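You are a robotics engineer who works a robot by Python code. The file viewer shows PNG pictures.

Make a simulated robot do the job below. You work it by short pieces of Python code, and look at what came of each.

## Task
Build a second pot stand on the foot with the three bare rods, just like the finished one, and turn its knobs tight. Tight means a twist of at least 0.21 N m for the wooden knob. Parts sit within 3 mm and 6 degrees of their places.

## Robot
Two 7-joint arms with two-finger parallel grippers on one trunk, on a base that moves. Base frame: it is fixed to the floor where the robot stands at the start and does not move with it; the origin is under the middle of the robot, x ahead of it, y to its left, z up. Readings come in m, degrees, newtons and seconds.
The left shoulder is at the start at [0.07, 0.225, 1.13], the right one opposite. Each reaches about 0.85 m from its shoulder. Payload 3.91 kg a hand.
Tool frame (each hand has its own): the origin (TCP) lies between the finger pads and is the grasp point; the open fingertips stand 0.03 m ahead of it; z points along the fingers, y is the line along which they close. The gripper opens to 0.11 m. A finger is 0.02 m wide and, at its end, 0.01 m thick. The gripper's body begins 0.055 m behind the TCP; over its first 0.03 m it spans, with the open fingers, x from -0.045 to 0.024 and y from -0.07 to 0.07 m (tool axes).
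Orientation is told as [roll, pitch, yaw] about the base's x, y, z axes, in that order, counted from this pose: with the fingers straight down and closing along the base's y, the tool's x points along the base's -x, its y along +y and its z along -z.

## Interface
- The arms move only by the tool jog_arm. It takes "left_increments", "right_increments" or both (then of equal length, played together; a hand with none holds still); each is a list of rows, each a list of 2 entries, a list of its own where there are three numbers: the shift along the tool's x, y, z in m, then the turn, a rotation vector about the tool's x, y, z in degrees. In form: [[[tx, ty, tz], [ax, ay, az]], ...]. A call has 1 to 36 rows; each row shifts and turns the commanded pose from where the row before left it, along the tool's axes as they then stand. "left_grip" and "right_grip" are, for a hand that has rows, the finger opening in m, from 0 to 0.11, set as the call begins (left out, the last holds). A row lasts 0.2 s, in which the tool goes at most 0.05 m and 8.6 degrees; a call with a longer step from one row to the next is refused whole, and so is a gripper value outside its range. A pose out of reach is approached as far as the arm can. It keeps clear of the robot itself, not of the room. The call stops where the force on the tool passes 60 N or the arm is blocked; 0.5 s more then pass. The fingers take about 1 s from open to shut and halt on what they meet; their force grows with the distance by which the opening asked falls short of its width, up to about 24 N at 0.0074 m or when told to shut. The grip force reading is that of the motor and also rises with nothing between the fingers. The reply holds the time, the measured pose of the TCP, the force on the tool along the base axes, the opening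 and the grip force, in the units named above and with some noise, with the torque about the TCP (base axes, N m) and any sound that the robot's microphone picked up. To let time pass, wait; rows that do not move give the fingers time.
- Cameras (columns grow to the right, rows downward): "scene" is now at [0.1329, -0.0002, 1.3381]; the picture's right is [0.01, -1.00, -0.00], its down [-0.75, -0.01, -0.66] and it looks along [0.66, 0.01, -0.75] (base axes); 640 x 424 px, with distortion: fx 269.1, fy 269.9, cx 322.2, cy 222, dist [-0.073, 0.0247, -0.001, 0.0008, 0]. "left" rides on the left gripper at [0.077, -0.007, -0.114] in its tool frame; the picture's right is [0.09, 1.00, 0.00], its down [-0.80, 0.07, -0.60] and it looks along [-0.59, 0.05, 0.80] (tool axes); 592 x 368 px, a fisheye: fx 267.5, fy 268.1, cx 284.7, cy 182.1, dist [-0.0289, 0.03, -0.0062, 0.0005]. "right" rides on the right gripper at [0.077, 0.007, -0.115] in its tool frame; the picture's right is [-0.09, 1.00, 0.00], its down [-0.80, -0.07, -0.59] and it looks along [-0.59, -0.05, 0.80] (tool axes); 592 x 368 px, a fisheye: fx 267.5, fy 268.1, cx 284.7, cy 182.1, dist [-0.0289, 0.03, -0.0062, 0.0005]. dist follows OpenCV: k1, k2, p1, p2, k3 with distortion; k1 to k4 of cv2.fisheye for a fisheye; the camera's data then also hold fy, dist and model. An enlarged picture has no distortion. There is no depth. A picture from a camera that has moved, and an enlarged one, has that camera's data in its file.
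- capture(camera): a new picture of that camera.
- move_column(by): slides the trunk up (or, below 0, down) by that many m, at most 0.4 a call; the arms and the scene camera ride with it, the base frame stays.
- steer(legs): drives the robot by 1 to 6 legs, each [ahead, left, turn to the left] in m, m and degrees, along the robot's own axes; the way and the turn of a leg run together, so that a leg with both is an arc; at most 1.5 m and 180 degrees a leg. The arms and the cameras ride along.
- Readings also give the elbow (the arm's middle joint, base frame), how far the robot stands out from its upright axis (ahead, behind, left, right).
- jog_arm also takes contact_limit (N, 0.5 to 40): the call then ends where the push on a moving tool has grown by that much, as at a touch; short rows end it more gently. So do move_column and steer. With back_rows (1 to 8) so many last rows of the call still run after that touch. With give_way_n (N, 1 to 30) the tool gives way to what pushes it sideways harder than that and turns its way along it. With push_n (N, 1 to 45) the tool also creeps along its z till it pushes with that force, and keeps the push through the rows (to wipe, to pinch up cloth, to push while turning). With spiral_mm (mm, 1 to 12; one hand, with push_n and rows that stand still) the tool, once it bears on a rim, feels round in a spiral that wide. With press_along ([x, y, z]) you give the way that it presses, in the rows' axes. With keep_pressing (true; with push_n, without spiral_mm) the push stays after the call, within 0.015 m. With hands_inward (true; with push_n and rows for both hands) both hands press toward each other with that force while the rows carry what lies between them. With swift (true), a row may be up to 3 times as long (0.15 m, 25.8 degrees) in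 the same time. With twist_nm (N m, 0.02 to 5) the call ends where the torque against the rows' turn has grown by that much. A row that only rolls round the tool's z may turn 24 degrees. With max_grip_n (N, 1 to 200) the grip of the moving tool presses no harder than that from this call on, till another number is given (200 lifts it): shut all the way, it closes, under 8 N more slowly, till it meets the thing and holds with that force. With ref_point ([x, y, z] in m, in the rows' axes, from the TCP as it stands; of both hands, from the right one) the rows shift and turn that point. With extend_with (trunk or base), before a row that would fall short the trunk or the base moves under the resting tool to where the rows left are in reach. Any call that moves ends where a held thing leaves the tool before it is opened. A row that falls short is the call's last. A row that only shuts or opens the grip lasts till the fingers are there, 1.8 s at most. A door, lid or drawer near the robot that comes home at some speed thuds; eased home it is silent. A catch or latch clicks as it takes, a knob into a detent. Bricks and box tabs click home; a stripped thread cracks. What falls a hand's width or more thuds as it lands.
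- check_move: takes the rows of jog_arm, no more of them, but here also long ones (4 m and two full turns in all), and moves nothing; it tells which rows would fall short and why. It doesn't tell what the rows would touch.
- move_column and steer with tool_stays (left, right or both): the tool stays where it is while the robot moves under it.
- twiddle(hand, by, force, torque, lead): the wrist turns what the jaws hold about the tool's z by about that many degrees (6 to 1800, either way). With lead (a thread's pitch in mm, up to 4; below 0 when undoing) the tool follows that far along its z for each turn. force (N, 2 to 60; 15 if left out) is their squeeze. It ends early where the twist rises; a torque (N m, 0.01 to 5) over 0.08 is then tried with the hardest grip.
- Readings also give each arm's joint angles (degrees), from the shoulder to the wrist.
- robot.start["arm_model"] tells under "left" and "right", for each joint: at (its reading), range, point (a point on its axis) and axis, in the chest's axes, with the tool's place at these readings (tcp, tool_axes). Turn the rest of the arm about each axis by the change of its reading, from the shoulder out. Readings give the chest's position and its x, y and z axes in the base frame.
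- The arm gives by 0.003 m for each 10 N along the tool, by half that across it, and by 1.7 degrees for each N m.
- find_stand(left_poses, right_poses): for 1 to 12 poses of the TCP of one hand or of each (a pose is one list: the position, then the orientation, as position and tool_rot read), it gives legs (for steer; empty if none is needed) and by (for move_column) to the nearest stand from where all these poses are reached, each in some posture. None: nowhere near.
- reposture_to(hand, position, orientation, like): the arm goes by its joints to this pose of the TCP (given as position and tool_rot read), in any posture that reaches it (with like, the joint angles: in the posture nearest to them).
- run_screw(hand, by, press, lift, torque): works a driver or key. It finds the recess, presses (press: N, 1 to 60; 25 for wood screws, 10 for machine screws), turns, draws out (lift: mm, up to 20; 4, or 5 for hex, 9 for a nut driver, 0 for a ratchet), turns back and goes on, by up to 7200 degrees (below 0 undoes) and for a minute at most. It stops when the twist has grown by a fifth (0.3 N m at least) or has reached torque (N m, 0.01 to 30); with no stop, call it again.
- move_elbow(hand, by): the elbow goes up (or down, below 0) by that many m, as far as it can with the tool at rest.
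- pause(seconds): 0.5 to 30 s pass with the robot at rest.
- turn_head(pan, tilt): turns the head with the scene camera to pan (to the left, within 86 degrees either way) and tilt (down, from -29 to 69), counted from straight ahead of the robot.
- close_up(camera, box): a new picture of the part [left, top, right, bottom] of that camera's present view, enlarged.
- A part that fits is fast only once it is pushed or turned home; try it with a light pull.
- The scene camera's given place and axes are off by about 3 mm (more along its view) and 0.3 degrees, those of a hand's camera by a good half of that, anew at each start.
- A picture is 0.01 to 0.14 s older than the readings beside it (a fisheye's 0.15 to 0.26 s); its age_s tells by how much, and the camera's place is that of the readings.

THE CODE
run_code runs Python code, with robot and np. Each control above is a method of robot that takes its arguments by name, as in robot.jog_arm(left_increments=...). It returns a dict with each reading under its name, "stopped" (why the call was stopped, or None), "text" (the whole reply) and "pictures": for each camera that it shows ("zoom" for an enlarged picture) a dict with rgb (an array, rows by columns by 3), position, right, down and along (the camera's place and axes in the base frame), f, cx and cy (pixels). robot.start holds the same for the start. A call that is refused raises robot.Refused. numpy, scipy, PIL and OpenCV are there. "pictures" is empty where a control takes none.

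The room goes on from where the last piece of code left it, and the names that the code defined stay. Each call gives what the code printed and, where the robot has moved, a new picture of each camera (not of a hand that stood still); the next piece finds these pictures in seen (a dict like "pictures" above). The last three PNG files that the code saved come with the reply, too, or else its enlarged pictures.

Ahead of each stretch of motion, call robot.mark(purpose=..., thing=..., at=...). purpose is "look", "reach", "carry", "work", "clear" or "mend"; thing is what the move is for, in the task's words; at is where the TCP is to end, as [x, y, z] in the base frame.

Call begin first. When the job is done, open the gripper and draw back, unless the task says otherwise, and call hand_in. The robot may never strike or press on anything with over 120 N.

Request:
begin()

```text
The code runs in /workdir/runs/start0.
time: 0.0
left_position: [0.5384, 0.1462, 1.1183]
left_tool_rot: [0.0, 0.1, 0.0]
left_contact_force: [0.6, 0.7, 0.2]
left_wrist_torque: [0.0, 0.04, 0.01]
left_finger_gap: 0.1097
left_grip_force: 0.2
left_joint angles: [141.9, 12.7, -132.1, 73.8, -83.7, 54.7, 134.5]
left_elbow: [0.2599, 0.2745, 1.3534]
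right_position: [0.3816, -0.2291, 1.1176]
right_tool_rot: [0.0, 0.0, 0.0]
right_contact_force: [-0.5, 0.4, 0.6]
right_wrist_torque: [-0.03, 0.0, -0.02]
right_finger_gap: 0.1101
right_grip_force: 0.0
right_joint angles: [-8.5, 142.9, 39.4, 117.3, -77.1, 55.2, 147.8]
right_elbow: [0.121, -0.3944, 1.3743]
trunk travel left (down, up): [-0.625, 0.315]
robot x, y, heading: [-0.0014, 0.0012, -0.1]
stands out: [0.591, 0.265, 0.355, 0.475]
chest position: [0.0035, -0.0012, 1.1295]
chest axes: [[1.0, 0.0, -0.0036], [0.0, 1.0, 0.0006], [0.0036, -0.0006, 1.0]]
head pan, tilt: [0.4, 48.8]
at 0 s; pictures: scene, right, left
```

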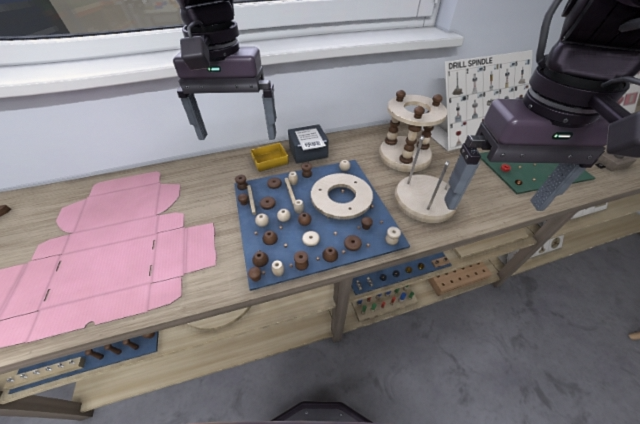

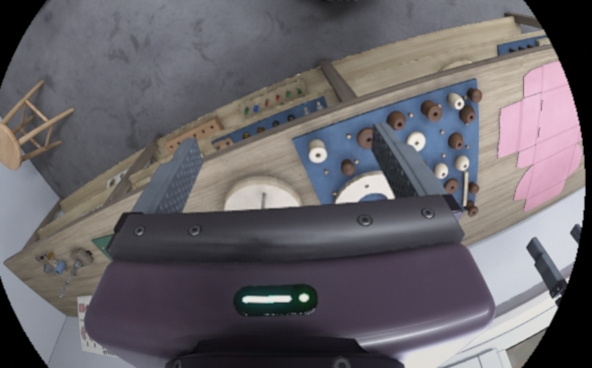

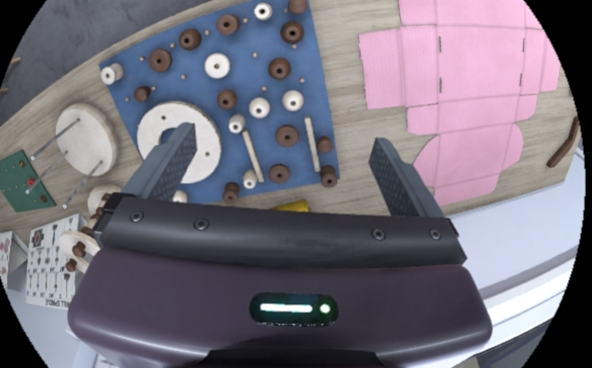

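```python
from PIL import Image
import cv2, json
print(robot.start.keys())
print(robot.start['pictures']['scene'].keys())
for k,v in robot.start['pictures'].items():
    print(k,{a:b for a,b in v.items() if a!='rgb'})
print(robot.start['arm_model'])
z1=robot.close_up(camera='scene',box=[360,80,470,230])
z2=robot.close_up(camera='scene',box=[225,150,325,290])
z3=robot.close_up(camera='scene',box=[305,145,415,280])
print(z1.keys(), {a:b for a,b in z1['pictures']['zoom'].items() if a!='rgb'}, z1['pictures']['zoom']['rgb'].shape)
```

```text
dict_keys(['stopped', 'text', 'time', 'left_position', 'left_tool_rot', 'left_contact_force', 'left_wrist_torque', 'left_finger_gap', 'left_grip_force', 'left_joint angles', 'left_elbow', 'right_position', 'right_tool_rot', 'right_contact_force', 'right_wrist_torque', 'right_finger_gap', 'right_grip_force', 'right_joint angles', 'right_elbow', 'trunk travel left (down, up)', 'robot x, y, heading', 'stands out', 'chest position', 'chest axes', 'head pan, tilt', 'pictures', 'arm_model'])
dict_keys(['position', 'right', 'down', 'along', 'f', 'cx', 'cy', 'fy', 'dist', 'model', 'age_s', 'rgb'])
scene {'position': array([ 1.3290e-01, -2.0000e-04,  1.3381e+00]), 'right': array([ 7.3e-03, -1.0e+00, -6.0e-04]), 'down': array([-0.7545, -0.0051, -0.6562]), 'along': array([ 0.6562,  0.0052, -0.7545]), 'f': 269.1, 'cx': 322.2, 'cy': 222.0, 'fy': 269.9, 'dist': array([-0.073 ,  0.0247, -0.001 ,  0.0008,  0.    ]), 'model': 'radial', 'age_s': 0.047}
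right {'position': array([ 0.303 , -0.2211,  1.2319]), 'right': array([ 8.850e-02,  9.961e-01, -2.000e-04]), 'down': array([ 0.8015, -0.0711,  0.5938]), 'along': array([ 0.5914, -0.0527, -0.8047]), 'f': 267.5, 'cx': 284.7, 'cy': 182.1, 'fy': 268.1, 'dist': array([-0.0289,  0.03  , -0.0062,  0.0005]), 'model': 'fisheye', 'age_s': 0.169}
left {'position': array([0.4621, 0.141 , 1.2337]), 'right': array([-0.0874,  0.9961,  0.0015]), 'down': array([0.8003, 0.0694, 0.5955]), 'along': array([ 0.5932,  0.0533, -0.8033]), 'f': 267.5, 'cx': 284.7, 'cy': 182.1, 'fy': 268.1, 'dist': array([-0.0289,  0.03  , -0.0062,  0.0005]), 'model': 'fisheye', 'age_s': 0.245}
{'left': {'at': [141.87, 12.66, -132.13, 73.82, -83.72, 54.66, 134.55], 'range': [[-66.0, 170.0], [-23.0, 147.0], [-147.0, 147.0], [2.0, 144.0], [-84.0, 84.0], [-115.0, 115.0], [-172.0, 172.0]], 'point': [[0.0659, 0.1557, 0.0003], [0.0659, 0.2257, 0.0003], [0.1198, 0.2454, 0.0696], [0.2584, 0.2771, 0.2255], [0.4862, 0.1047, 0.2253], [0.5294, 0.1482, 0.1822], [0.5297, 0.1482, 0.1272]], 'axis': [[0.0, -1.0, 0.0006], [-0.7889, 0.0004, 0.6146], [-0.5996, -0.2196, -0.7695], [0.4946, 0.6542, -0.5721], [-0.4006, -0.4126, -0.8181], [-0.7125, 0.7016, -0.005], [-0.0064, 0.0006, 1.0]], 'slides': [False, False, False, False, False, False, False], 'tcp': [0.5306, 0.1481, -0.0078], 'tool_axes': [[-1.0, 0.0002, -0.0064], [0.0003, 1.0, -0.0006], [0.0064, -0.0006, -1.0]]}, 'right': {'at': [-8.48, 142.87, 39.42, 117.3, -77.11, 55.16, 147.78], 'range': [[-66.0, 170.0], [-23.0, 147.0], [-147.0, 147.0], [2.0, 144.0], [-84.0, 84.0], [-115.0, 115.0], [-172.0, 172.0]], 'point': [[0.0659, -0.1543, 0.0005], [0.0659, -0.2243, 0.0006], [0.0762, -0.2786, 0.0716], [0.1167, -0.3952, 0.2427], [0.3188, -0.1941, 0.2239], [0.3712, -0.227, 0.1814], [0.3715, -0.2271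, 0.1264]], 'axis': [[0.0, -1.0, 0.0006], [-0.9896, 0.0001, 0.1439], [0.1147, -0.6032, 0.7893], [-0.5613, 0.6162, 0.5524], [0.4779, -0.3037, 0.8243], [0.5334, 0.8459, 0.0024], [0.0066, -0.0013, -1.0]], 'slides': [False, False, False, False, False, False, False], 'tcp': [0.3724, -0.2273, -0.0086], 'tool_axes': [[-1.0, 0.0003, -0.0066], [0.0003, 1.0, -0.0013], [0.0066, -0.0013, -1.0]]}}
dict_keys(['stopped', 'text', '2.73 times; it has an f, cx and cy of its own', 'pictures']) {'position': array([ 1.3290e-01, -2.0000e-04,  1.3381e+00]), 'right': array([ 7.3e-03, -1.0e+00, -6.0e-04]), 'down': array([-0.7545, -0.0051, -0.6562]), 'along': array([ 0.6562,  0.0052, -0.7545]), 'f': 735.4, 'cx': 59.3, 'cy': 399.8, 'age_s': 0.047} (422, 640, 3)
at 0 s; pictures: 002_zoom.png, 003_zoom.png, 004_zoom.png
```

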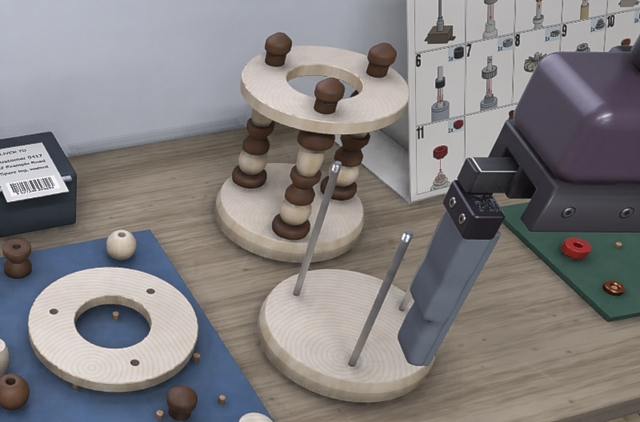

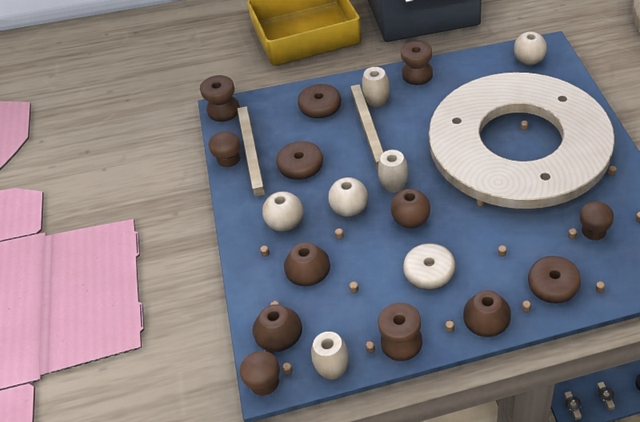

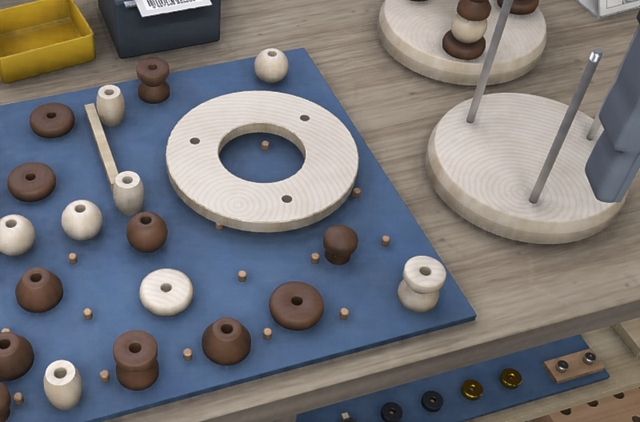

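```python
Z={}
def cu(cam,box,name=None):
    r=robot.close_up(camera=cam,box=box)
    p=r['pictures']['zoom']
    if name: Z[name]=p
    return p
Z['s0a']=z1['pictures']['zoom'];Z['s0b']=z2['pictures']['zoom'];Z['s0c']=z3['pictures']['zoom']
cu('scene',[375,85,455,175],'s0stand')
cu('scene',[375,115,435,175],'s0stand2')
cu('left',[30,170,130,280],'l0stand')
for k in Z: print(k,Z[k]['f'],Z[k]['rgb'].shape)
```

```text
s0a 735.4 (422, 640, 3)
s0b 802.5 (422, 640, 3)
s0c 834.3 (422, 640, 3)
s0stand 1213.6 (422, 640, 3)
s0stand2 1837.0 (422, 640, 3)
l0stand 677.0 (592, 592, 3)
at 0 s; pictures: 005_zoom.png, 006_zoom.png, 007_zoom.png
```

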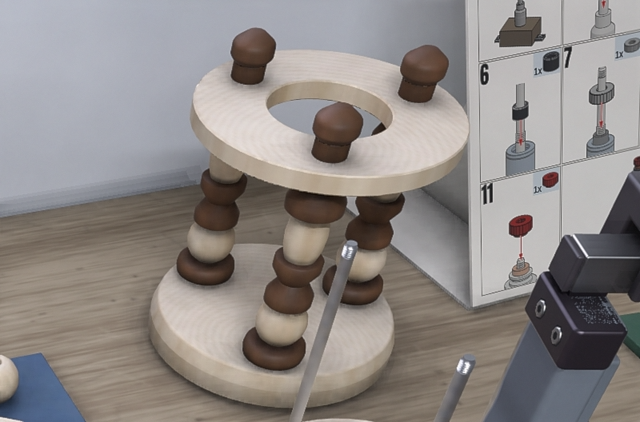

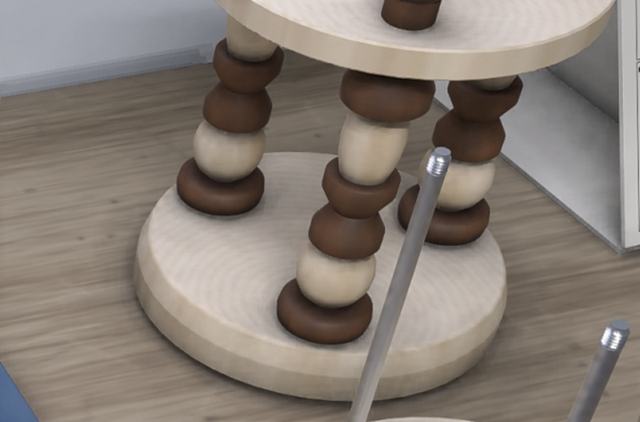

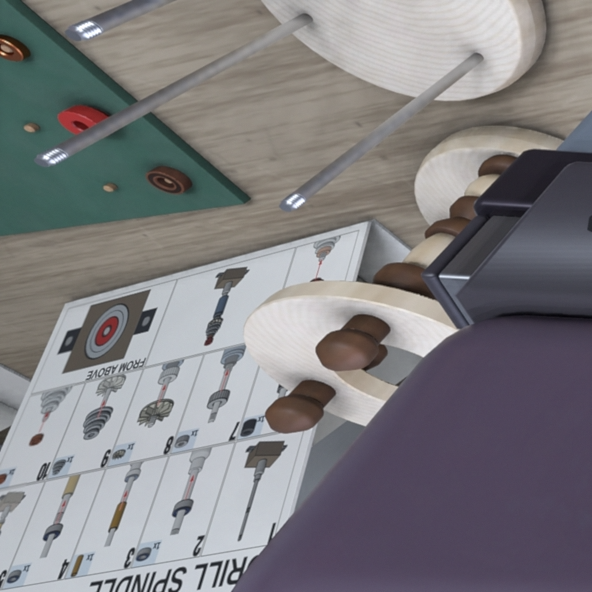

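```python
cu('scene',[395,115,425,150],'s0leg')
cu('scene',[225,165,290,215],'s0m1')
cu('scene',[240,210,320,285],'s0m2')
```

```text
at 0 s; pictures: 008_zoom.png, 009_zoom.png, 010_zoom.png
```

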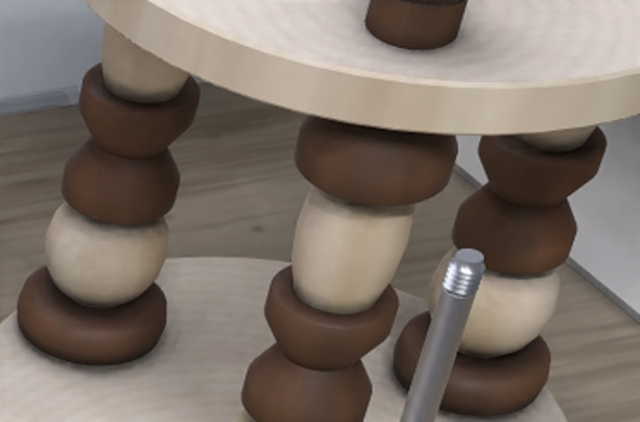

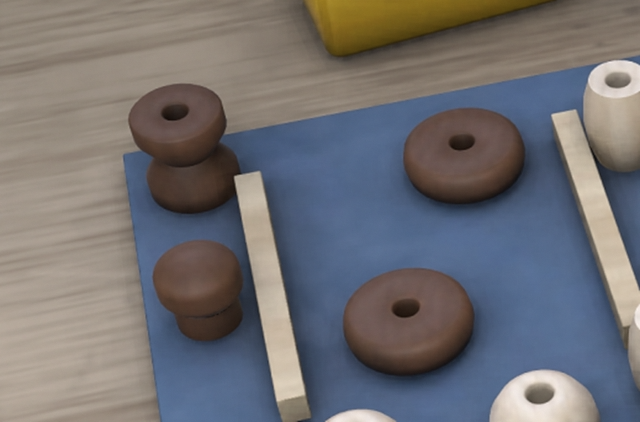

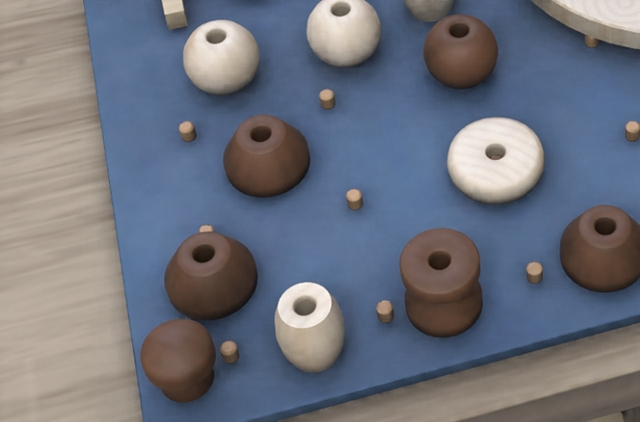

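```python
cu('left',[190,0,330,110],'l0m1')
cu('left',[200,90,345,210],'l0m2')
cu('left',[90,20,230,140],'l0m3')
```

```text
at 0 s; pictures: 011_zoom.png, 012_zoom.png, 013_zoom.png
```

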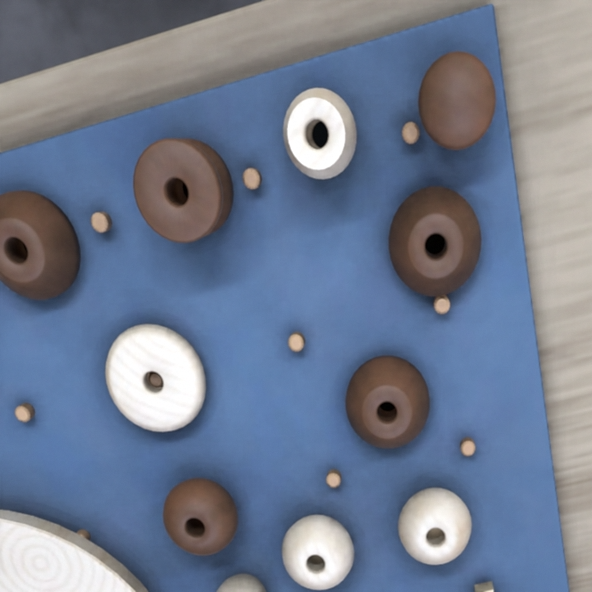

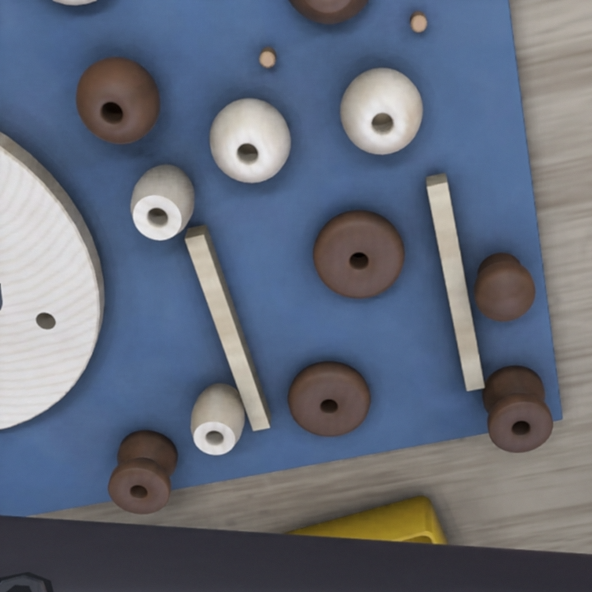

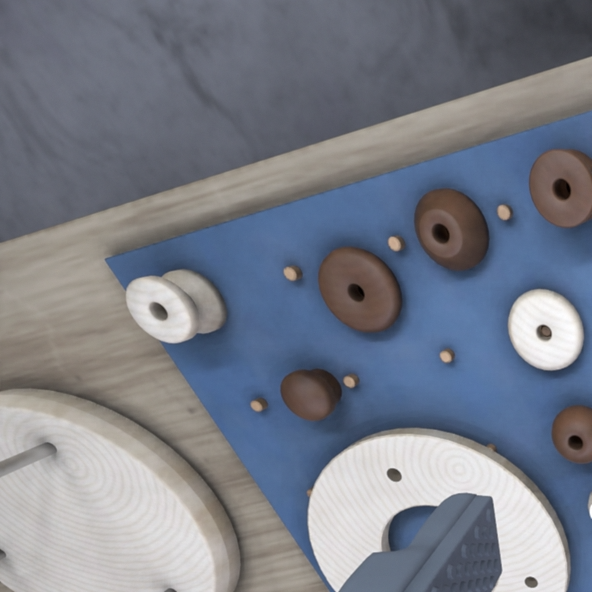

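```python
from scipy.spatial.transform import Rotation as Rot
from scipy.optimize import least_squares
np.set_printoptions(precision=4,suppress=True,linewidth=160)
def camR(p): 
    M=np.array([p['right'],p['down'],p['along']],float).T
    U,_,Vt=np.linalg.svd(M); return U@Vt
def ray_cam(p,uv):
    u,v=uv
    fy=p.get('fy',p['f'])
    if 'model' not in p:
        d=np.array([(u-p['cx'])/p['f'],(v-p['cy'])/fy,1.])
    else:
        K=np.array([[p['f'],0,p['cx']],[0,fy,p['cy']],[0,0,1.]])
        pt=np.array([[[u,v]]],float)
        if p['model']=='fisheye': q=cv2.fisheye.undistortPoints(pt,K,np.array(p['dist'],float))
        else: q=cv2.undistortPoints(pt,K,np.array(p['dist'],float))
        d=np.array([q[0,0,0],q[0,0,1],1.])
    return d/np.linalg.norm(d)
def ray(p,uv): return np.array(p['position'],float),camR(p)@ray_cam(p,uv)
def proj(p,X):
    X=np.atleast_2d(np.array(X,float)); c=(X-np.array(p['position']))@camR(p)
    fy=p.get('fy',p['f'])
    if 'model' not in p:
        return np.c_[p['f']*c[:,0]/c[:,2]+p['cx'],fy*c[:,1]/c[:,2]+p['cy']]
    K=np.array([[p['f'],0,p['cx']],[0,fy,p['cy']],[0,0,1.]])
    if p['model']=='fisheye':
        q,_=cv2.fisheye.projectPoints(c[None],np.zeros(3),np.zeros(3),K,np.array(p['dist'],float)); return q[0]
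    q,_=cv2.projectPoints(c,np.zeros(3),np.zeros(3),K,np.array(p['dist'],float)); return q[:,0]
def tri(obs):
    A=np.zeros((3,3));b=np.zeros(3);rs=[]
    for p,uv in obs:
        o,d=ray(p,uv);P=np.eye(3)-np.outer(d,d);A+=P;b+=P@o;rs.append((o,P))
    X=np.linalg.solve(A,b)
    return X,[round(1000*np.linalg.norm(P@(X-o)),2) for o,P in rs]
def onz(p,uv,z):
    o,d=ray(p,uv); return o+d*(z-o[2])/d[2]
T=[('spoolA','s0m1',(175,112),'l0m2',(521,428)),('disc1','s0m1',(461,142),'l0m2',(329,406)),('disc2','s0m1',(405,308),'l0m2',(358,261)),
('barrel1','s0m1',(617,80),'l0m2',(214,438)),('ball2','s0m1',(539,393),'l0m2',(247,153)),('ball1','s0m2',(216,36),'l0m2',(382,123)),
('dball','s0m2',(458,30),'l0m2',(111,112)),('cone1','s0m2',(260,134),'l0m1',(387,412)),('cone2','s0m2',(203,254),'l0m1',(435,244)),
('barrel3','s0m2',(304,305),'l0m1',(317,134)),('spoolC','s0m2',(439,260),'l0m1',(177,191)),('cone3','s0m2',(604,226),'l0m1',(15,250)),
('ldisc','s0m2',(495,152),'l0m1',(153,381)),('barrel2','s0b',(392,157),'l0m2',(157,216)),('spoolB','s0b',(416,47),'l0m2',(138,491)),
('disc3','s0c',(296,301),'l0m3',(356,292)),('lspool','s0c',(425,271),'l0m3',(158,311)),('ringh1','s0c',(287,199),'l0m3',(394,475)),('ringh2','s0c',(194,141),'l0m2',(45,321)),
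('matcorner1','s0c',(476,319),'l0m3',(106,259)),('matcorner2','s0m1',(123,155),'l0m2',(562,418)),
('peg1','s0m2',(353,195),'l0m1',(296,342)),('peg2','s0m2',(187,127),'l0m1',(468,447)),
('rodL_tip','s0stand',(350,244),'l0stand',(287,204)),('rodF_tip','s0stand',(468,360),'l0stand',(74,34)),('rodL_base','s0c',(470,122),'l0stand',(478,57)),('rodF_base','s0c',(534,202),'l0m3',(52,448)),('rodR_base','s0c',(591,138),'l0stand',(308,18)),
]
P0={}
for n,a,ua,b,ub in T:
    X,e=tri([(Z[a],ua),(Z[b],ub)]);P0[n]=X;print(n,X,e)
```

```text
spoolA [0.7658 0.2566 0.8112] [np.float64(1.69), np.float64(1.69)]
disc1 [0.778  0.1575 0.7868] [np.float64(1.6), np.float64(1.6)]
disc2 [0.6894 0.1653 0.7878] [np.float64(1.1), np.float64(1.1)]
barrel1 [0.7897 0.098  0.8069] [np.float64(1.35), np.float64(1.35)]
ball2 [0.6326 0.111  0.8053] [np.float64(1.18), np.float64(1.18)]
ball1 [0.6139 0.1683 0.8058] [np.float64(1.17), np.float64(1.17)]
dball [0.6197 0.0527 0.8044] [np.float64(0.89), np.float64(0.89)]
cone1 [0.5614 0.141  0.7971] [np.float64(0.82), np.float64(0.82)]
cone2 [0.4949 0.156  0.7981] [np.float64(0.57), np.float64(0.57)]
barrel3 [0.463  0.1075 0.8087] [np.float64(0.65), np.float64(0.65)]
spoolC [0.4856 0.0536 0.8081] [np.float64(0.8), np.float64(0.8)]
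cone3 [ 0.5124 -0.0167  0.7956] [np.float64(0.47), np.float64(0.47)]
ldisc [0.5602 0.0335 0.7859] [np.float64(0.97), np.float64(0.97)]
barrel2 [0.6638 0.0714 0.8106] [np.float64(1.73), np.float64(1.73)]
spoolB [0.8267 0.0568 0.8121] [np.float64(2.61), np.float64(2.61)]
disc3 [ 0.548  -0.0747  0.7851] [np.float64(0.65), np.float64(0.65)]
lspool [ 0.5639 -0.1797  0.8054] [np.float64(0.77), np.float64(0.77)]
ringh1 [ 0.6579 -0.0731  0.7918] [np.float64(1.1), np.float64(1.1)]
ringh2 [0.7333 0.0121 0.7936] [np.float64(0.93), np.float64(0.93)]
matcorner1 [ 0.5465 -0.2286  0.7643] [np.float64(0.22), np.float64(0.22)]
matcorner2 [0.7808 0.2871 0.7779] [np.float64(1.68), np.float64(1.68)]
peg1 [0.5392 0.0979 0.7805] [np.float64(0.85), np.float64(0.85)]
peg2 [0.5773 0.1806 0.782 ] [np.float64(1.25), np.float64(1.25)]
rodL_tip [ 0.7663 -0.2603  0.9544] [np.float64(1.63), np.float64(1.63)]
rodF_tip [ 0.6586 -0.2967  0.9536] [np.float64(0.42), np.float64(0.42)]
rodL_base [ 0.7694 -0.2627  0.788 ] [np.float64(0.66), np.float64(0.66)]
rodF_base [ 0.661  -0.2992  0.7861] [np.float64(0.99), np.float64(0.99)]
rodR_base [ 0.747  -0.3763  0.7867] [np.float64(1.38), np.float64(1.38)]
at 0 s; pictures: none, as the robot has not moved
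```

```python
S0=robot.start['pictures']
cu('scene',[180,230,460,424],'s0floor')
cu('right',[220,0,480,230],'r0a')
cu('right',[290,70,490,230],'r0b')
for uv in [(0,347),(100,325),(250,292),(400,257),(500,226),(600,198)]:
    print(uv,onz(S0['scene'],uv,0.767))
```

```text
(0, 347) [0.2795 0.6734 0.767 ]
(100, 325) [0.3274 0.4888 0.767 ]
(250, 292) [0.4142 0.1694 0.767 ]
(400, 257) [ 0.5132 -0.1949  0.767 ]
(500, 226) [ 0.6175 -0.503   0.767 ]
(600, 198) [ 0.7362 -0.8881  0.767 ]
at 0 s; pictures: 014_zoom.png, 015_zoom.png, 016_zoom.png
```

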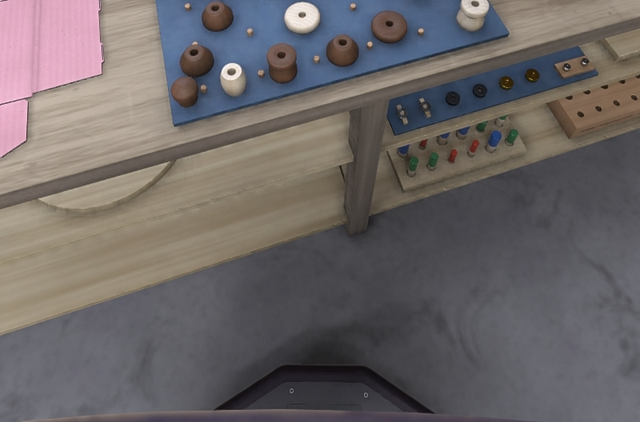

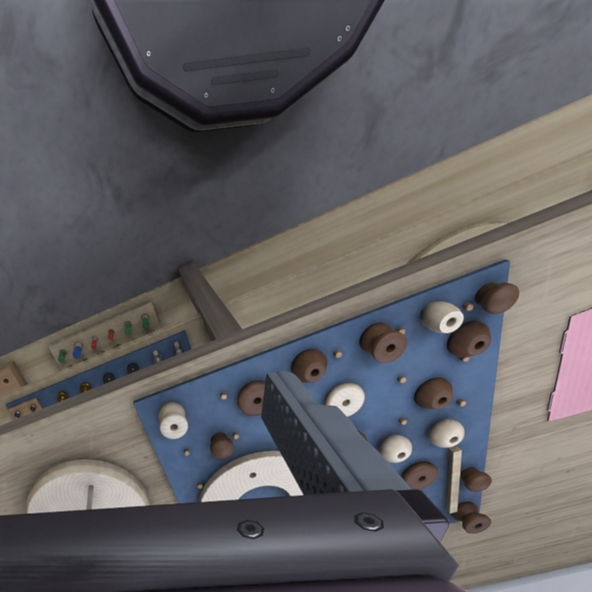

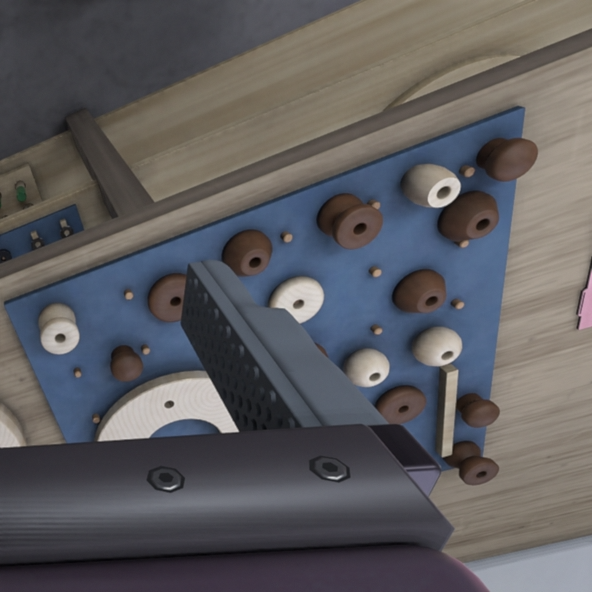

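```python
print('base L',tri([(Z['s0floor'],(281,366)),(Z['r0a'],(267,118))]))
print('base R',tri([(Z['s0floor'],(365,366)),(Z['r0a'],(196,124))]))
print('leg',onz(Z['s0floor'],(349,236),0),onz(Z['s0floor'],(367,232),0),onz(Z['r0a'],(178,270),0),onz(Z['r0a'],(193,260),0))
for z in (0.1,0.15,0.2,0.25):
    print(z,'shelf',onz(Z['s0floor'],(0,335),z),onz(Z['s0floor'],(345,226),z),onz(Z['r0a'],(205,266),z),onz(Z['r0a'],(590,97),z))
for uv in [(196,124),(267,118),(352,60),(380,2),(128,82),(94,2)]: print(onz(Z['r0a'],uv,0.25))
AM=robot.start['arm_model']
def fk(side,q):
    m=AM[side];R=np.eye(3);t=np.zeros(3);pts=[]
    for i in range(7):
        a=np.array(m['axis'][i]);a=a/np.linalg.norm(a);p=np.array(m['point'][i])
        pts.append(R@p+t)
        Ri=Rot.from_rotvec(a*np.radians(q[i]-m['at'][i])).as_matrix()
        t=t+R@(p-Ri@p);R=R@Ri
    return R@np.array(m['tcp'])+t,R@np.array(m['tool_axes']).T,np.array(pts)
for s in AM:
    p,R,pts=fk(s,AM[s]['at']);print(p,pts, np.linalg.norm(pts[3]-pts[1]),np.linalg.norm(pts[5]-pts[3]))
    print(np.linalg.norm(fk(s,[0,0,0,2,0,0,0])[2][5]-pts[1]),fk(s,[0,0,0,0,0,0,0]))
```

```text
base L (array([0.2594, 0.074 , 0.174 ]), [np.float64(7.8), np.float64(7.8)])
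base R (array([ 0.2573, -0.0697,  0.2055]), [np.float64(7.36), np.float64(7.36)])
leg [ 0.5327 -0.0499  0.    ] [ 0.5417 -0.0914 -0.    ] [ 0.547  -0.0889  0.    ] [ 0.5256 -0.0481  0.    ]
0.1 shelf [0.3191 0.6213 0.1   ] [ 0.523  -0.0381  0.1   ] [ 0.5239 -0.0319  0.1   ] [0.2752 0.7467 0.1   ]
0.15 shelf [0.3115 0.5962 0.15  ] [ 0.5073 -0.0366  0.15  ] [ 0.5142 -0.0403  0.15  ] [0.2764 0.7039 0.15  ]
0.2 shelf [0.304  0.5711 0.2   ] [ 0.4915 -0.035   0.2   ] [ 0.5044 -0.0486  0.2   ] [0.2777 0.6612 0.2   ]
0.25 shelf [0.2965 0.546  0.25  ] [ 0.4758 -0.0335  0.25  ] [ 0.4947 -0.057   0.25  ] [0.2789 0.6184 0.25  ]
[ 0.2539 -0.0808  0.25  ]
[0.2569 0.0481 0.25  ]
[0.1928 0.1842 0.25  ]
[0.1279 0.213  0.25  ]
[ 0.1864 -0.2007  0.25  ]
[ 0.0869 -0.2479  0.25  ]
[ 0.5306  0.1481 -0.0078] [[0.0659 0.1557 0.0003]
 [0.0659 0.2257 0.0003]
 [0.1198 0.2454 0.0696]
 [0.2584 0.2771 0.2255]
 [0.4862 0.1047 0.2253]
 [0.5294 0.1482 0.1822]
 [0.5297 0.1482 0.1272]] 0.30068796118235264 0.30320141820248797
0.6606212455764916 (array([ 0.0692,  0.225 , -0.8497]), array([[-1.    ,  0.0002,  0.0037],
       [ 0.0001,  1.    , -0.0006],
       [-0.0037, -0.0006, -1.    ]]), array([[ 0.0659,  0.1557,  0.0003],
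       [ 0.0659,  0.2257,  0.0002],
       [ 0.0663,  0.2256, -0.0898],
       [ 0.0871,  0.2254, -0.2997],
       [ 0.0682,  0.2252, -0.5848],
       [ 0.0685,  0.2252, -0.6597],
       [ 0.0687,  0.2251, -0.7147]]))
[ 0.3724 -0.2273 -0.0086] [[ 0.0659 -0.1543  0.0005]
 [ 0.0659 -0.2243  0.0006]
 [ 0.0762 -0.2786  0.0716]
 [ 0.1167 -0.3952  0.2427]
 [ 0.3188 -0.1941  0.2239]
 [ 0.3712 -0.227   0.1814]
 [ 0.3715 -0.2271  0.1264]] 0.3006656947508312 0.3111578056228061
0.6606890520518192 (array([ 0.069 , -0.2248, -0.8495]), array([[-1.    ,  0.0001,  0.0036],
       [ 0.0001,  1.    , -0.0007],
       [-0.0036, -0.0007, -1.    ]]), array([[ 0.0659, -0.1543,  0.0005],
       [ 0.0659, -0.2243,  0.0006],
       [ 0.0662, -0.2243, -0.0894],
       [ 0.0869, -0.2244, -0.2993],
       [ 0.068 , -0.2246, -0.5844],
       [ 0.0682, -0.2247, -0.6595],
       [ 0.0685, -0.2247, -0.7145]]))
at 0 s; pictures: none, as the robot has not moved
```

```python
cu('scene',[140,0,320,150],'s0gl')
cu('scene',[430,0,640,230],'s0gr')
cu('scene',[300,140,400,230],'s0ring')
```

```text
at 0 s; pictures: 017_zoom.png, 018_zoom.png, 019_zoom.png
```

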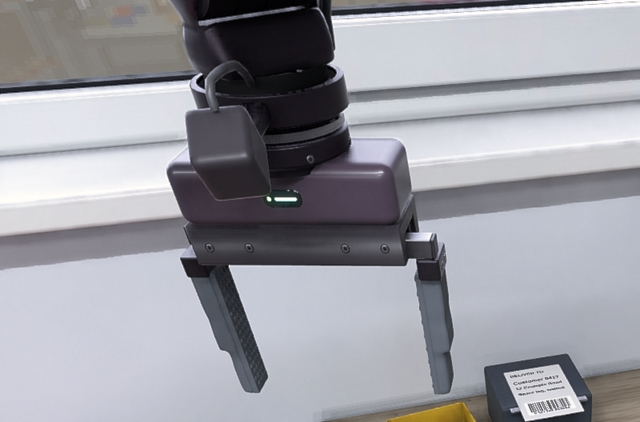

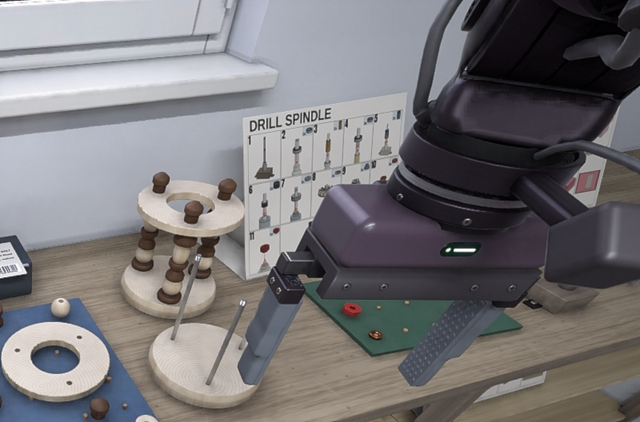

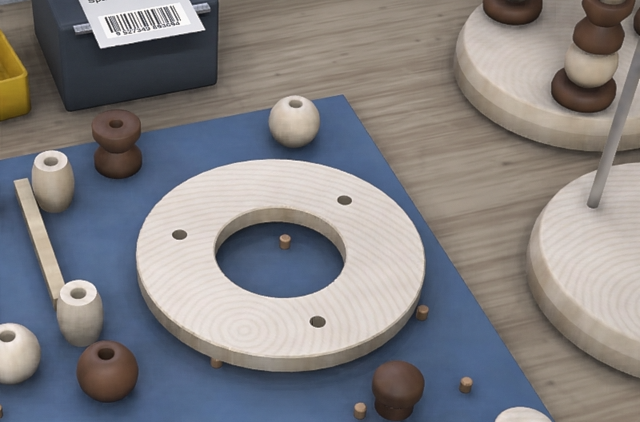

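```python
import time
def Rlean(phi,th):
    l=np.array([np.cos(np.radians(phi)),np.sin(np.radians(phi)),0]);s,c=np.sin(np.radians(th)),np.cos(np.radians(th))
    z=-(s*l+c*np.array([0,0,1.]));x=-c*l+s*np.array([0,0,1.]);return np.c_[x,np.cross(z,x),z]
RREF=np.diag([-1.,1,-1])
def rpy2R(r): return Rot.from_euler('xyz',r,degrees=True).as_matrix()@RREF
def R2rpy(R): return Rot.from_matrix(R@RREF.T).as_euler('xyz',degrees=True)
def rod_(a,t):
    K=np.array([[0,-a[2],a[1]],[a[2],0,-a[0]],[-a[1],a[0],0]]);return np.eye(3)+np.sin(t)*K+(1-np.cos(t))*K@K
_A={s:(np.array(AM[s]['axis'])/np.linalg.norm(AM[s]['axis'],axis=1)[:,None],np.array(AM[s]['point']),np.array(AM[s]['at']),np.array(AM[s]['range'])) for s in AM}
def fkJ(side,q):
    ax,pt,at,_=_A[side];R=np.eye(3);t=np.zeros(3);P=np.zeros((7,3));W=np.zeros((7,3))
    for i in range(7):
        P[i]=R@pt[i]+t;W[i]=R@ax[i];Ri=rod_(ax[i],np.radians(q[i]-at[i]));t=t+R@(pt[i]-Ri@pt[i]);R=R@Ri
    p=R@np.array(AM[side]['tcp'])+t
    return p,R@np.array(AM[side]['tool_axes']).T,np.r_[np.cross(W,p-P).T,W.T],P
def ik(side,p,R,q0,it=80):
    rg=_A[side][3];mid=rg.mean(1);half=(rg[:,1]-rg[:,0])/2;q=np.array(q0,float)
    for k in range(it):
        pc,Rc,J,P=fkJ(side,q);e=np.r_[p-pc,0.3*Rot.from_matrix(R@Rc.T).as_rotvec()];J=J*np.array([1,1,1,.3,.3,.3])[:,None]
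        Jp=J.T@np.linalg.inv(J@J.T+1e-4*np.eye(6));s=(q-mid)/half
        g=-(s**5)*0.25 if k<it-15 else np.zeros(7)
        dq=Jp@e+(np.eye(7)-Jp@J)@g;m=np.abs(dq).max()
        if m>0.3:dq*=0.3/m
        q=np.clip(q+np.degrees(dq),rg[:,0],rg[:,1])
    pc,Rc,J,P=fkJ(side,q);err=np.linalg.norm(np.r_[p-pc,0.3*Rot.from_matrix(R@Rc.T).as_rotvec()])
    return q,err,np.minimum(q-rg[:,0],rg[:,1]-q).min(),P
def Rz(a): return Rot.from_euler('z',a,degrees=True).as_matrix()
ob={'d1':(0.778,0.1575),'d2':(0.689,0.165),'d3':(0.548,-0.075),'b1':(0.614,0.168),'b3':(0.845,-0.06),'sA':(0.766,0.257),'sB':(0.827,0.057),'sC':(0.486,0.054),'r3':(0.463,0.1075),'c3':(0.512,-0.017)}
rods0={'L':(0.768,-0.262),'F':(0.660,-0.298),'R':(0.747,-0.376)}
def test(bx,by,h,cz,side='left',verbose=True):
    C=np.array([bx,by,cz]);Rb=Rz(h);sh=C+Rb@np.array([0.066,0.225 if side=='left' else -0.225,0])
    poses=[]
    for n,xy in ob.items():
        phi=np.degrees(np.arctan2(sh[1]-xy[1],sh[0]-xy[0]))%360
        R=Rlean(np.clip(phi,150,200),30);poses.append((n,np.r_[xy,0.785]-0.02*R[:,2],R))
    for n,phi in (('L',135),('F',170),('R',200)):
        for z in (0.81,0.99):
            R=Rlean(phi,30);poses.append((n+str(z),np.r_[rods0[n],z]-0.02*R[:,2],R))
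        poses.append(('knob'+n,np.r_[rods0[n],0.99],Rlean(170,0)))
    for n,xy in (('kA',(0.70,0.235)),('kB',(0.452,0.162)),('kC',(0.60,-0.12))): poses.append((n,np.r_[xy,0.81],Rlean(180,0)))
    out=[]
    for n,p,R in poses:
        best=None
        for q0 in ([60,60,-70,90,0,20,0],[120,30,-120,80,-60,50,-45],[20,30,-20,90,0,-40,0]):
            if side=='right': q0=np.array(q0)*[1,1,-1,1,-1,1,-1]
            q,e,m,P=ik(side,Rb.T@(p-C),Rb.T@R,q0,50)
            sc=m if e<0.002 else -e*1000
            if best is None or sc>best[0]: best=(sc,q,C+Rb@P[3])
        out.append(best[0])
        if verbose: print(n,round(best[0],1),best[1].round(0),best[2].round(2))
    return out
t=time.time();test(0.195,-0.275,0,1.13);print(time.time()-t)
```

```text
d1 30.8 [ 74.  68. -88.  89. -53. -24. -56.] [0.39 0.22 1.1 ]
d2 33.8 [ 70.  84. -88. 108. -50. -27. -54.] [0.31 0.25 1.11]
d3 1.5 [ 30.  70. -55. 143. -67. -53. -44.] [0.33 0.23 1.04]
b1 22.5 [ 67.  98. -90. 121. -44. -28. -56.] [0.24 0.25 1.14]
b3 29.1 [ 78.  42. -91.  81. -55. -25. -59.] [0.49 0.14 1.08]
sA 35.6 [ 73.  75. -87.  80. -48. -14. -69.] [0.36 0.23 1.1 ]
sB 29.4 [ 77.  54. -89.  84. -55. -24. -57.] [0.45 0.18 1.09]
sC -59.8 [ 53. 107. -94. 144. -32. -49. -52.] [0.21 0.24 1.17]
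r3 -16.5 [-50.  15.  49. 144. -72. -47. -95.] [0.05 0.04 0.94]
c3 -42.5 [ -6.  87. -26. 144. -52. -54. -43.] [0.28 0.25 1.1 ]
L0.81 31.1 [ 83.  30. -94.  91. -53. -13. -80.] [0.53 0.09 1.1 ]
L0.99 22.6 [ 112.   29. -100.   94.  -61.    8.  -65.] [0.51 0.08 1.23]
knobL 12.5 [ 122.   -5. -128.   60.  -71.   47.  -39.] [ 0.52 -0.09  1.28]
F0.81 16.8 [  98.   12. -110.  108.  -67.  -28.   -5.] [ 0.56 -0.01  1.16]
F0.99 16.8 [ 130.   13. -107.  113.  -67.    3.    1.] [ 0.49 -0.    1.32]
knobF 16.6 [ 128.    3. -116.   88.  -67.   39.  -16.] [ 0.5  -0.05  1.31]
R0.81 11.6 [ 41. -11. -48.  72. -34. -98. -80.] [ 0.46 -0.12  0.92]
R0.99 3.1 [ 126.  -20. -117.   66.  -76.   17.   13.] [ 0.49 -0.17  1.29]
knobR -8.5 [ 123.  -23. -137.   49.  -59.   62.  -23.] [ 0.49 -0.18  1.27]
kA 7.2 [  94.   61. -110.   63.  -77.    9.  -88.] [0.42 0.21 1.14]
kB 15.9 [ 49. 110. -71. 128. -66.  -2. -70.] [0.2  0.24 1.19]
kC 13.2 [ 101.   40. -115.  115.  -71.    1.  -17.] [0.5  0.13 1.17]
1.5982625484466553
at 0 s; pictures: none, as the robot has not moved
```

```python
def best_ik(side,C,Rb,p,R,seeds=None):
    best=None
    for q0 in (seeds or ([70,60,-85,95,-50,-20,-50],[120,10,-115,80,-65,30,-20])):
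        if side=='right' and seeds is None: q0=np.array(q0)*[1,1,-1,1,-1,1,-1]
        q,e,m,P=ik(side,Rb.T@(p-C),Rb.T@R,q0,40)
        sc=m if e<0.002 else -e*1000
        if best is None or sc>best[0]: best=(sc,q,C+Rb@P[3])
    return best
def test2(bx,by,h,cz,side='left',verbose=False):
    C=np.array([bx,by,cz]);Rb=Rz(h);res={}
    for n in ('d3','b3','sA','sC','r3','c3'):
        sc=[]
        for phi in (120,150,180):
            R=Rlean(phi,30);sc.append((best_ik(side,C,Rb,np.r_[ob[n],0.80]-0.02*R[:,2],R)[0],phi))
        res[n]=max(sc)[0]
    for n,phi in (('L',135),('F',150),('R',200)):
        for z in (0.81,0.99):
            R=Rlean(phi,30);res[n+str(z)]=best_ik(side,C,Rb,np.r_[rods0[n],z]-0.02*R[:,2],R)[0]
        res['k'+n]=best_ik(side,C,Rb,np.r_[rods0[n],0.99],Rlean(170,0))[0]
    for n,xy in (('kA',(0.70,0.235)),('kB',(0.452,0.162))): res[n]=best_ik(side,C,Rb,np.r_[xy,0.81],Rlean(150,0))[0]
    return res
nU=np.array([np.cos(np.radians(16.5)),np.sin(np.radians(16.5))]);nV=np.array([-nU[1],nU[0]])
t=time.time()
for u,v,h,cz in [(0.11,-0.32,-15,1.13),(0.11,-0.32,-15,1.22),(0.11,-0.32,-25,1.2),(0.08,-0.30,-20,1.2),(0.08,-0.33,-15,1.2),(0.11,-0.38,-10,1.2),(0.08,-0.27,-30,1.2),(0.05,-0.27,-30,1.2)]:
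    b=u*nU+v*nV;r=test2(b[0],b[1],h,cz);print(u,v,h,cz,b,{k:int(x) for k,x in r.items()})
print(time.time()-t)
```

```text
0.11 -0.32 -15 1.13 [ 0.1964 -0.2756] {'d3': 0, 'b3': 36, 'sA': 44, 'sC': 7, 'r3': 9, 'c3': 1, 'L0.81': 32, 'L0.99': 17, 'kL': 9, 'F0.81': 20, 'F0.99': 13, 'kF': 12, 'R0.81': 8, 'R0.99': 9, 'kR': 12, 'kA': 4, 'kB': 12}
0.11 -0.32 -15 1.22 [ 0.1964 -0.2756] {'d3': 12, 'b3': 49, 'sA': 58, 'sC': 19, 'r3': 25, 'c3': 12, 'L0.81': 44, 'L0.99': 23, 'kL': 11, 'F0.81': 29, 'F0.99': 14, 'kF': 14, 'R0.81': 8, 'R0.99': 9, 'kR': 13, 'kA': 21, 'kB': 21}
0.11 -0.32 -25 1.2 [ 0.1964 -0.2756] {'d3': 7, 'b3': 48, 'sA': 44, 'sC': 18, 'r3': 26, 'c3': 10, 'L0.81': 35, 'L0.99': 18, 'kL': 7, 'F0.81': 19, 'F0.99': 5, 'kF': 9, 'R0.81': 8, 'R0.99': 8, 'kR': 11, 'kA': 30, 'kB': 18}
0.08 -0.3 -20 1.2 [ 0.1619 -0.2649] {'d3': 11, 'b3': 47, 'sA': 54, 'sC': 17, 'r3': 24, 'c3': 11, 'L0.81': 42, 'L0.99': 21, 'kL': 9, 'F0.81': 29, 'F0.99': 14, 'kF': 12, 'R0.81': 8, 'R0.99': 8, 'kR': 11, 'kA': 18, 'kB': 20}
0.08 -0.33 -15 1.2 [ 0.1704 -0.2937] {'d3': 13, 'b3': 46, 'sA': 56, 'sC': 21, 'r3': 26, 'c3': 14, 'L0.81': 42, 'L0.99': 22, 'kL': 9, 'F0.81': 29, 'F0.99': 15, 'kF': 12, 'R0.81': 9, 'R0.99': 9, 'kR': 11, 'kA': 16, 'kB': 24}
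0.11 -0.38 -10 1.2 [ 0.2134 -0.3331] {'d3': 13, 'b3': 46, 'sA': 55, 'sC': 23, 'r3': 26, 'c3': 15, 'L0.81': 41, 'L0.99': 22, 'kL': 10, 'F0.81': 22, 'F0.99': 9, 'kF': 13, 'R0.81': 9, 'R0.99': 11, 'kR': 13, 'kA': 17, 'kB': 26}
0.08 -0.27 -30 1.2 [ 0.1534 -0.2362] {'d3': 8, 'b3': 51, 'sA': 47, 'sC': 16, 'r3': 23, 'c3': 9, 'L0.81': 42, 'L0.99': 18, 'kL': 6, 'F0.81': 26, 'F0.99': 10, 'kF': 9, 'R0.81': 8, 'R0.99': 6, 'kR': 9, 'kA': 30, 'kB': 17}
0.05 -0.27 -30 1.2 [ 0.1246 -0.2447] {'d3': 12, 'b3': 50, 'sA': 48, 'sC': 19, 'r3': 26, 'c3': 13, 'L0.81': 43, 'L0.99': 19, 'kL': 5, 'F0.81': 29, 'F0.99': 10, 'kF': 8, 'R0.81': 9, 'R0.99': 6, 'kR': 8, 'kA': 24, 'kB': 20}
10.274954080581665
at 0 s; pictures: none, as the robot has not moved
```

```python
print('stool',[onz(S0['right'],uv,0.0) for uv in [(42,82),(73,110),(60,145)]], onz(S0['right'],(15,150),0.5))
SIZE={'scene':(640,424),'left':(592,368),'right':(592,368)}
def look(cam,X,half=None,base=None,name=None):
    b=base or robot.capture(camera=cam)['pictures'][cam]
    u,v=proj(b,X)[0];W,H=SIZE[cam]
    hw,hh=(half,half) if half else ((50,33) if cam=='scene' else (45,45))
    box=[int(max(0,u-hw)),int(max(0,v-hh)),int(min(W,u+hw)),int(min(H,v+hh))]
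    return cu(cam,box,name)
a=look('left',P0['barrel3'],30,S0['left'],'l0_r3');print(a['f'],a['rgb'].shape)
a=look('scene',[0.66,-0.297,0.93],20,S0['scene'],'s0_F');print(a['f'],a['rgb'].shape)
a=look('scene',P0['cone2'],25,S0['scene'],'s0_c2');print(a['f'],a['rgb'].shape)
```

```text
stool [array([ 0.3106, -1.7299,  0.    ]), array([ 0.5553, -1.532 ,  0.    ]), array([ 0.7601, -1.802 ,  0.    ])] [ 0.538  -1.5342  0.5   ]
2161.3 (592, 592, 3)
2761.3 (422, 640, 3)
2244.8 (422, 640, 3)
at 0 s; pictures: 020_zoom.png, 021_zoom.png, 022_zoom.png
```

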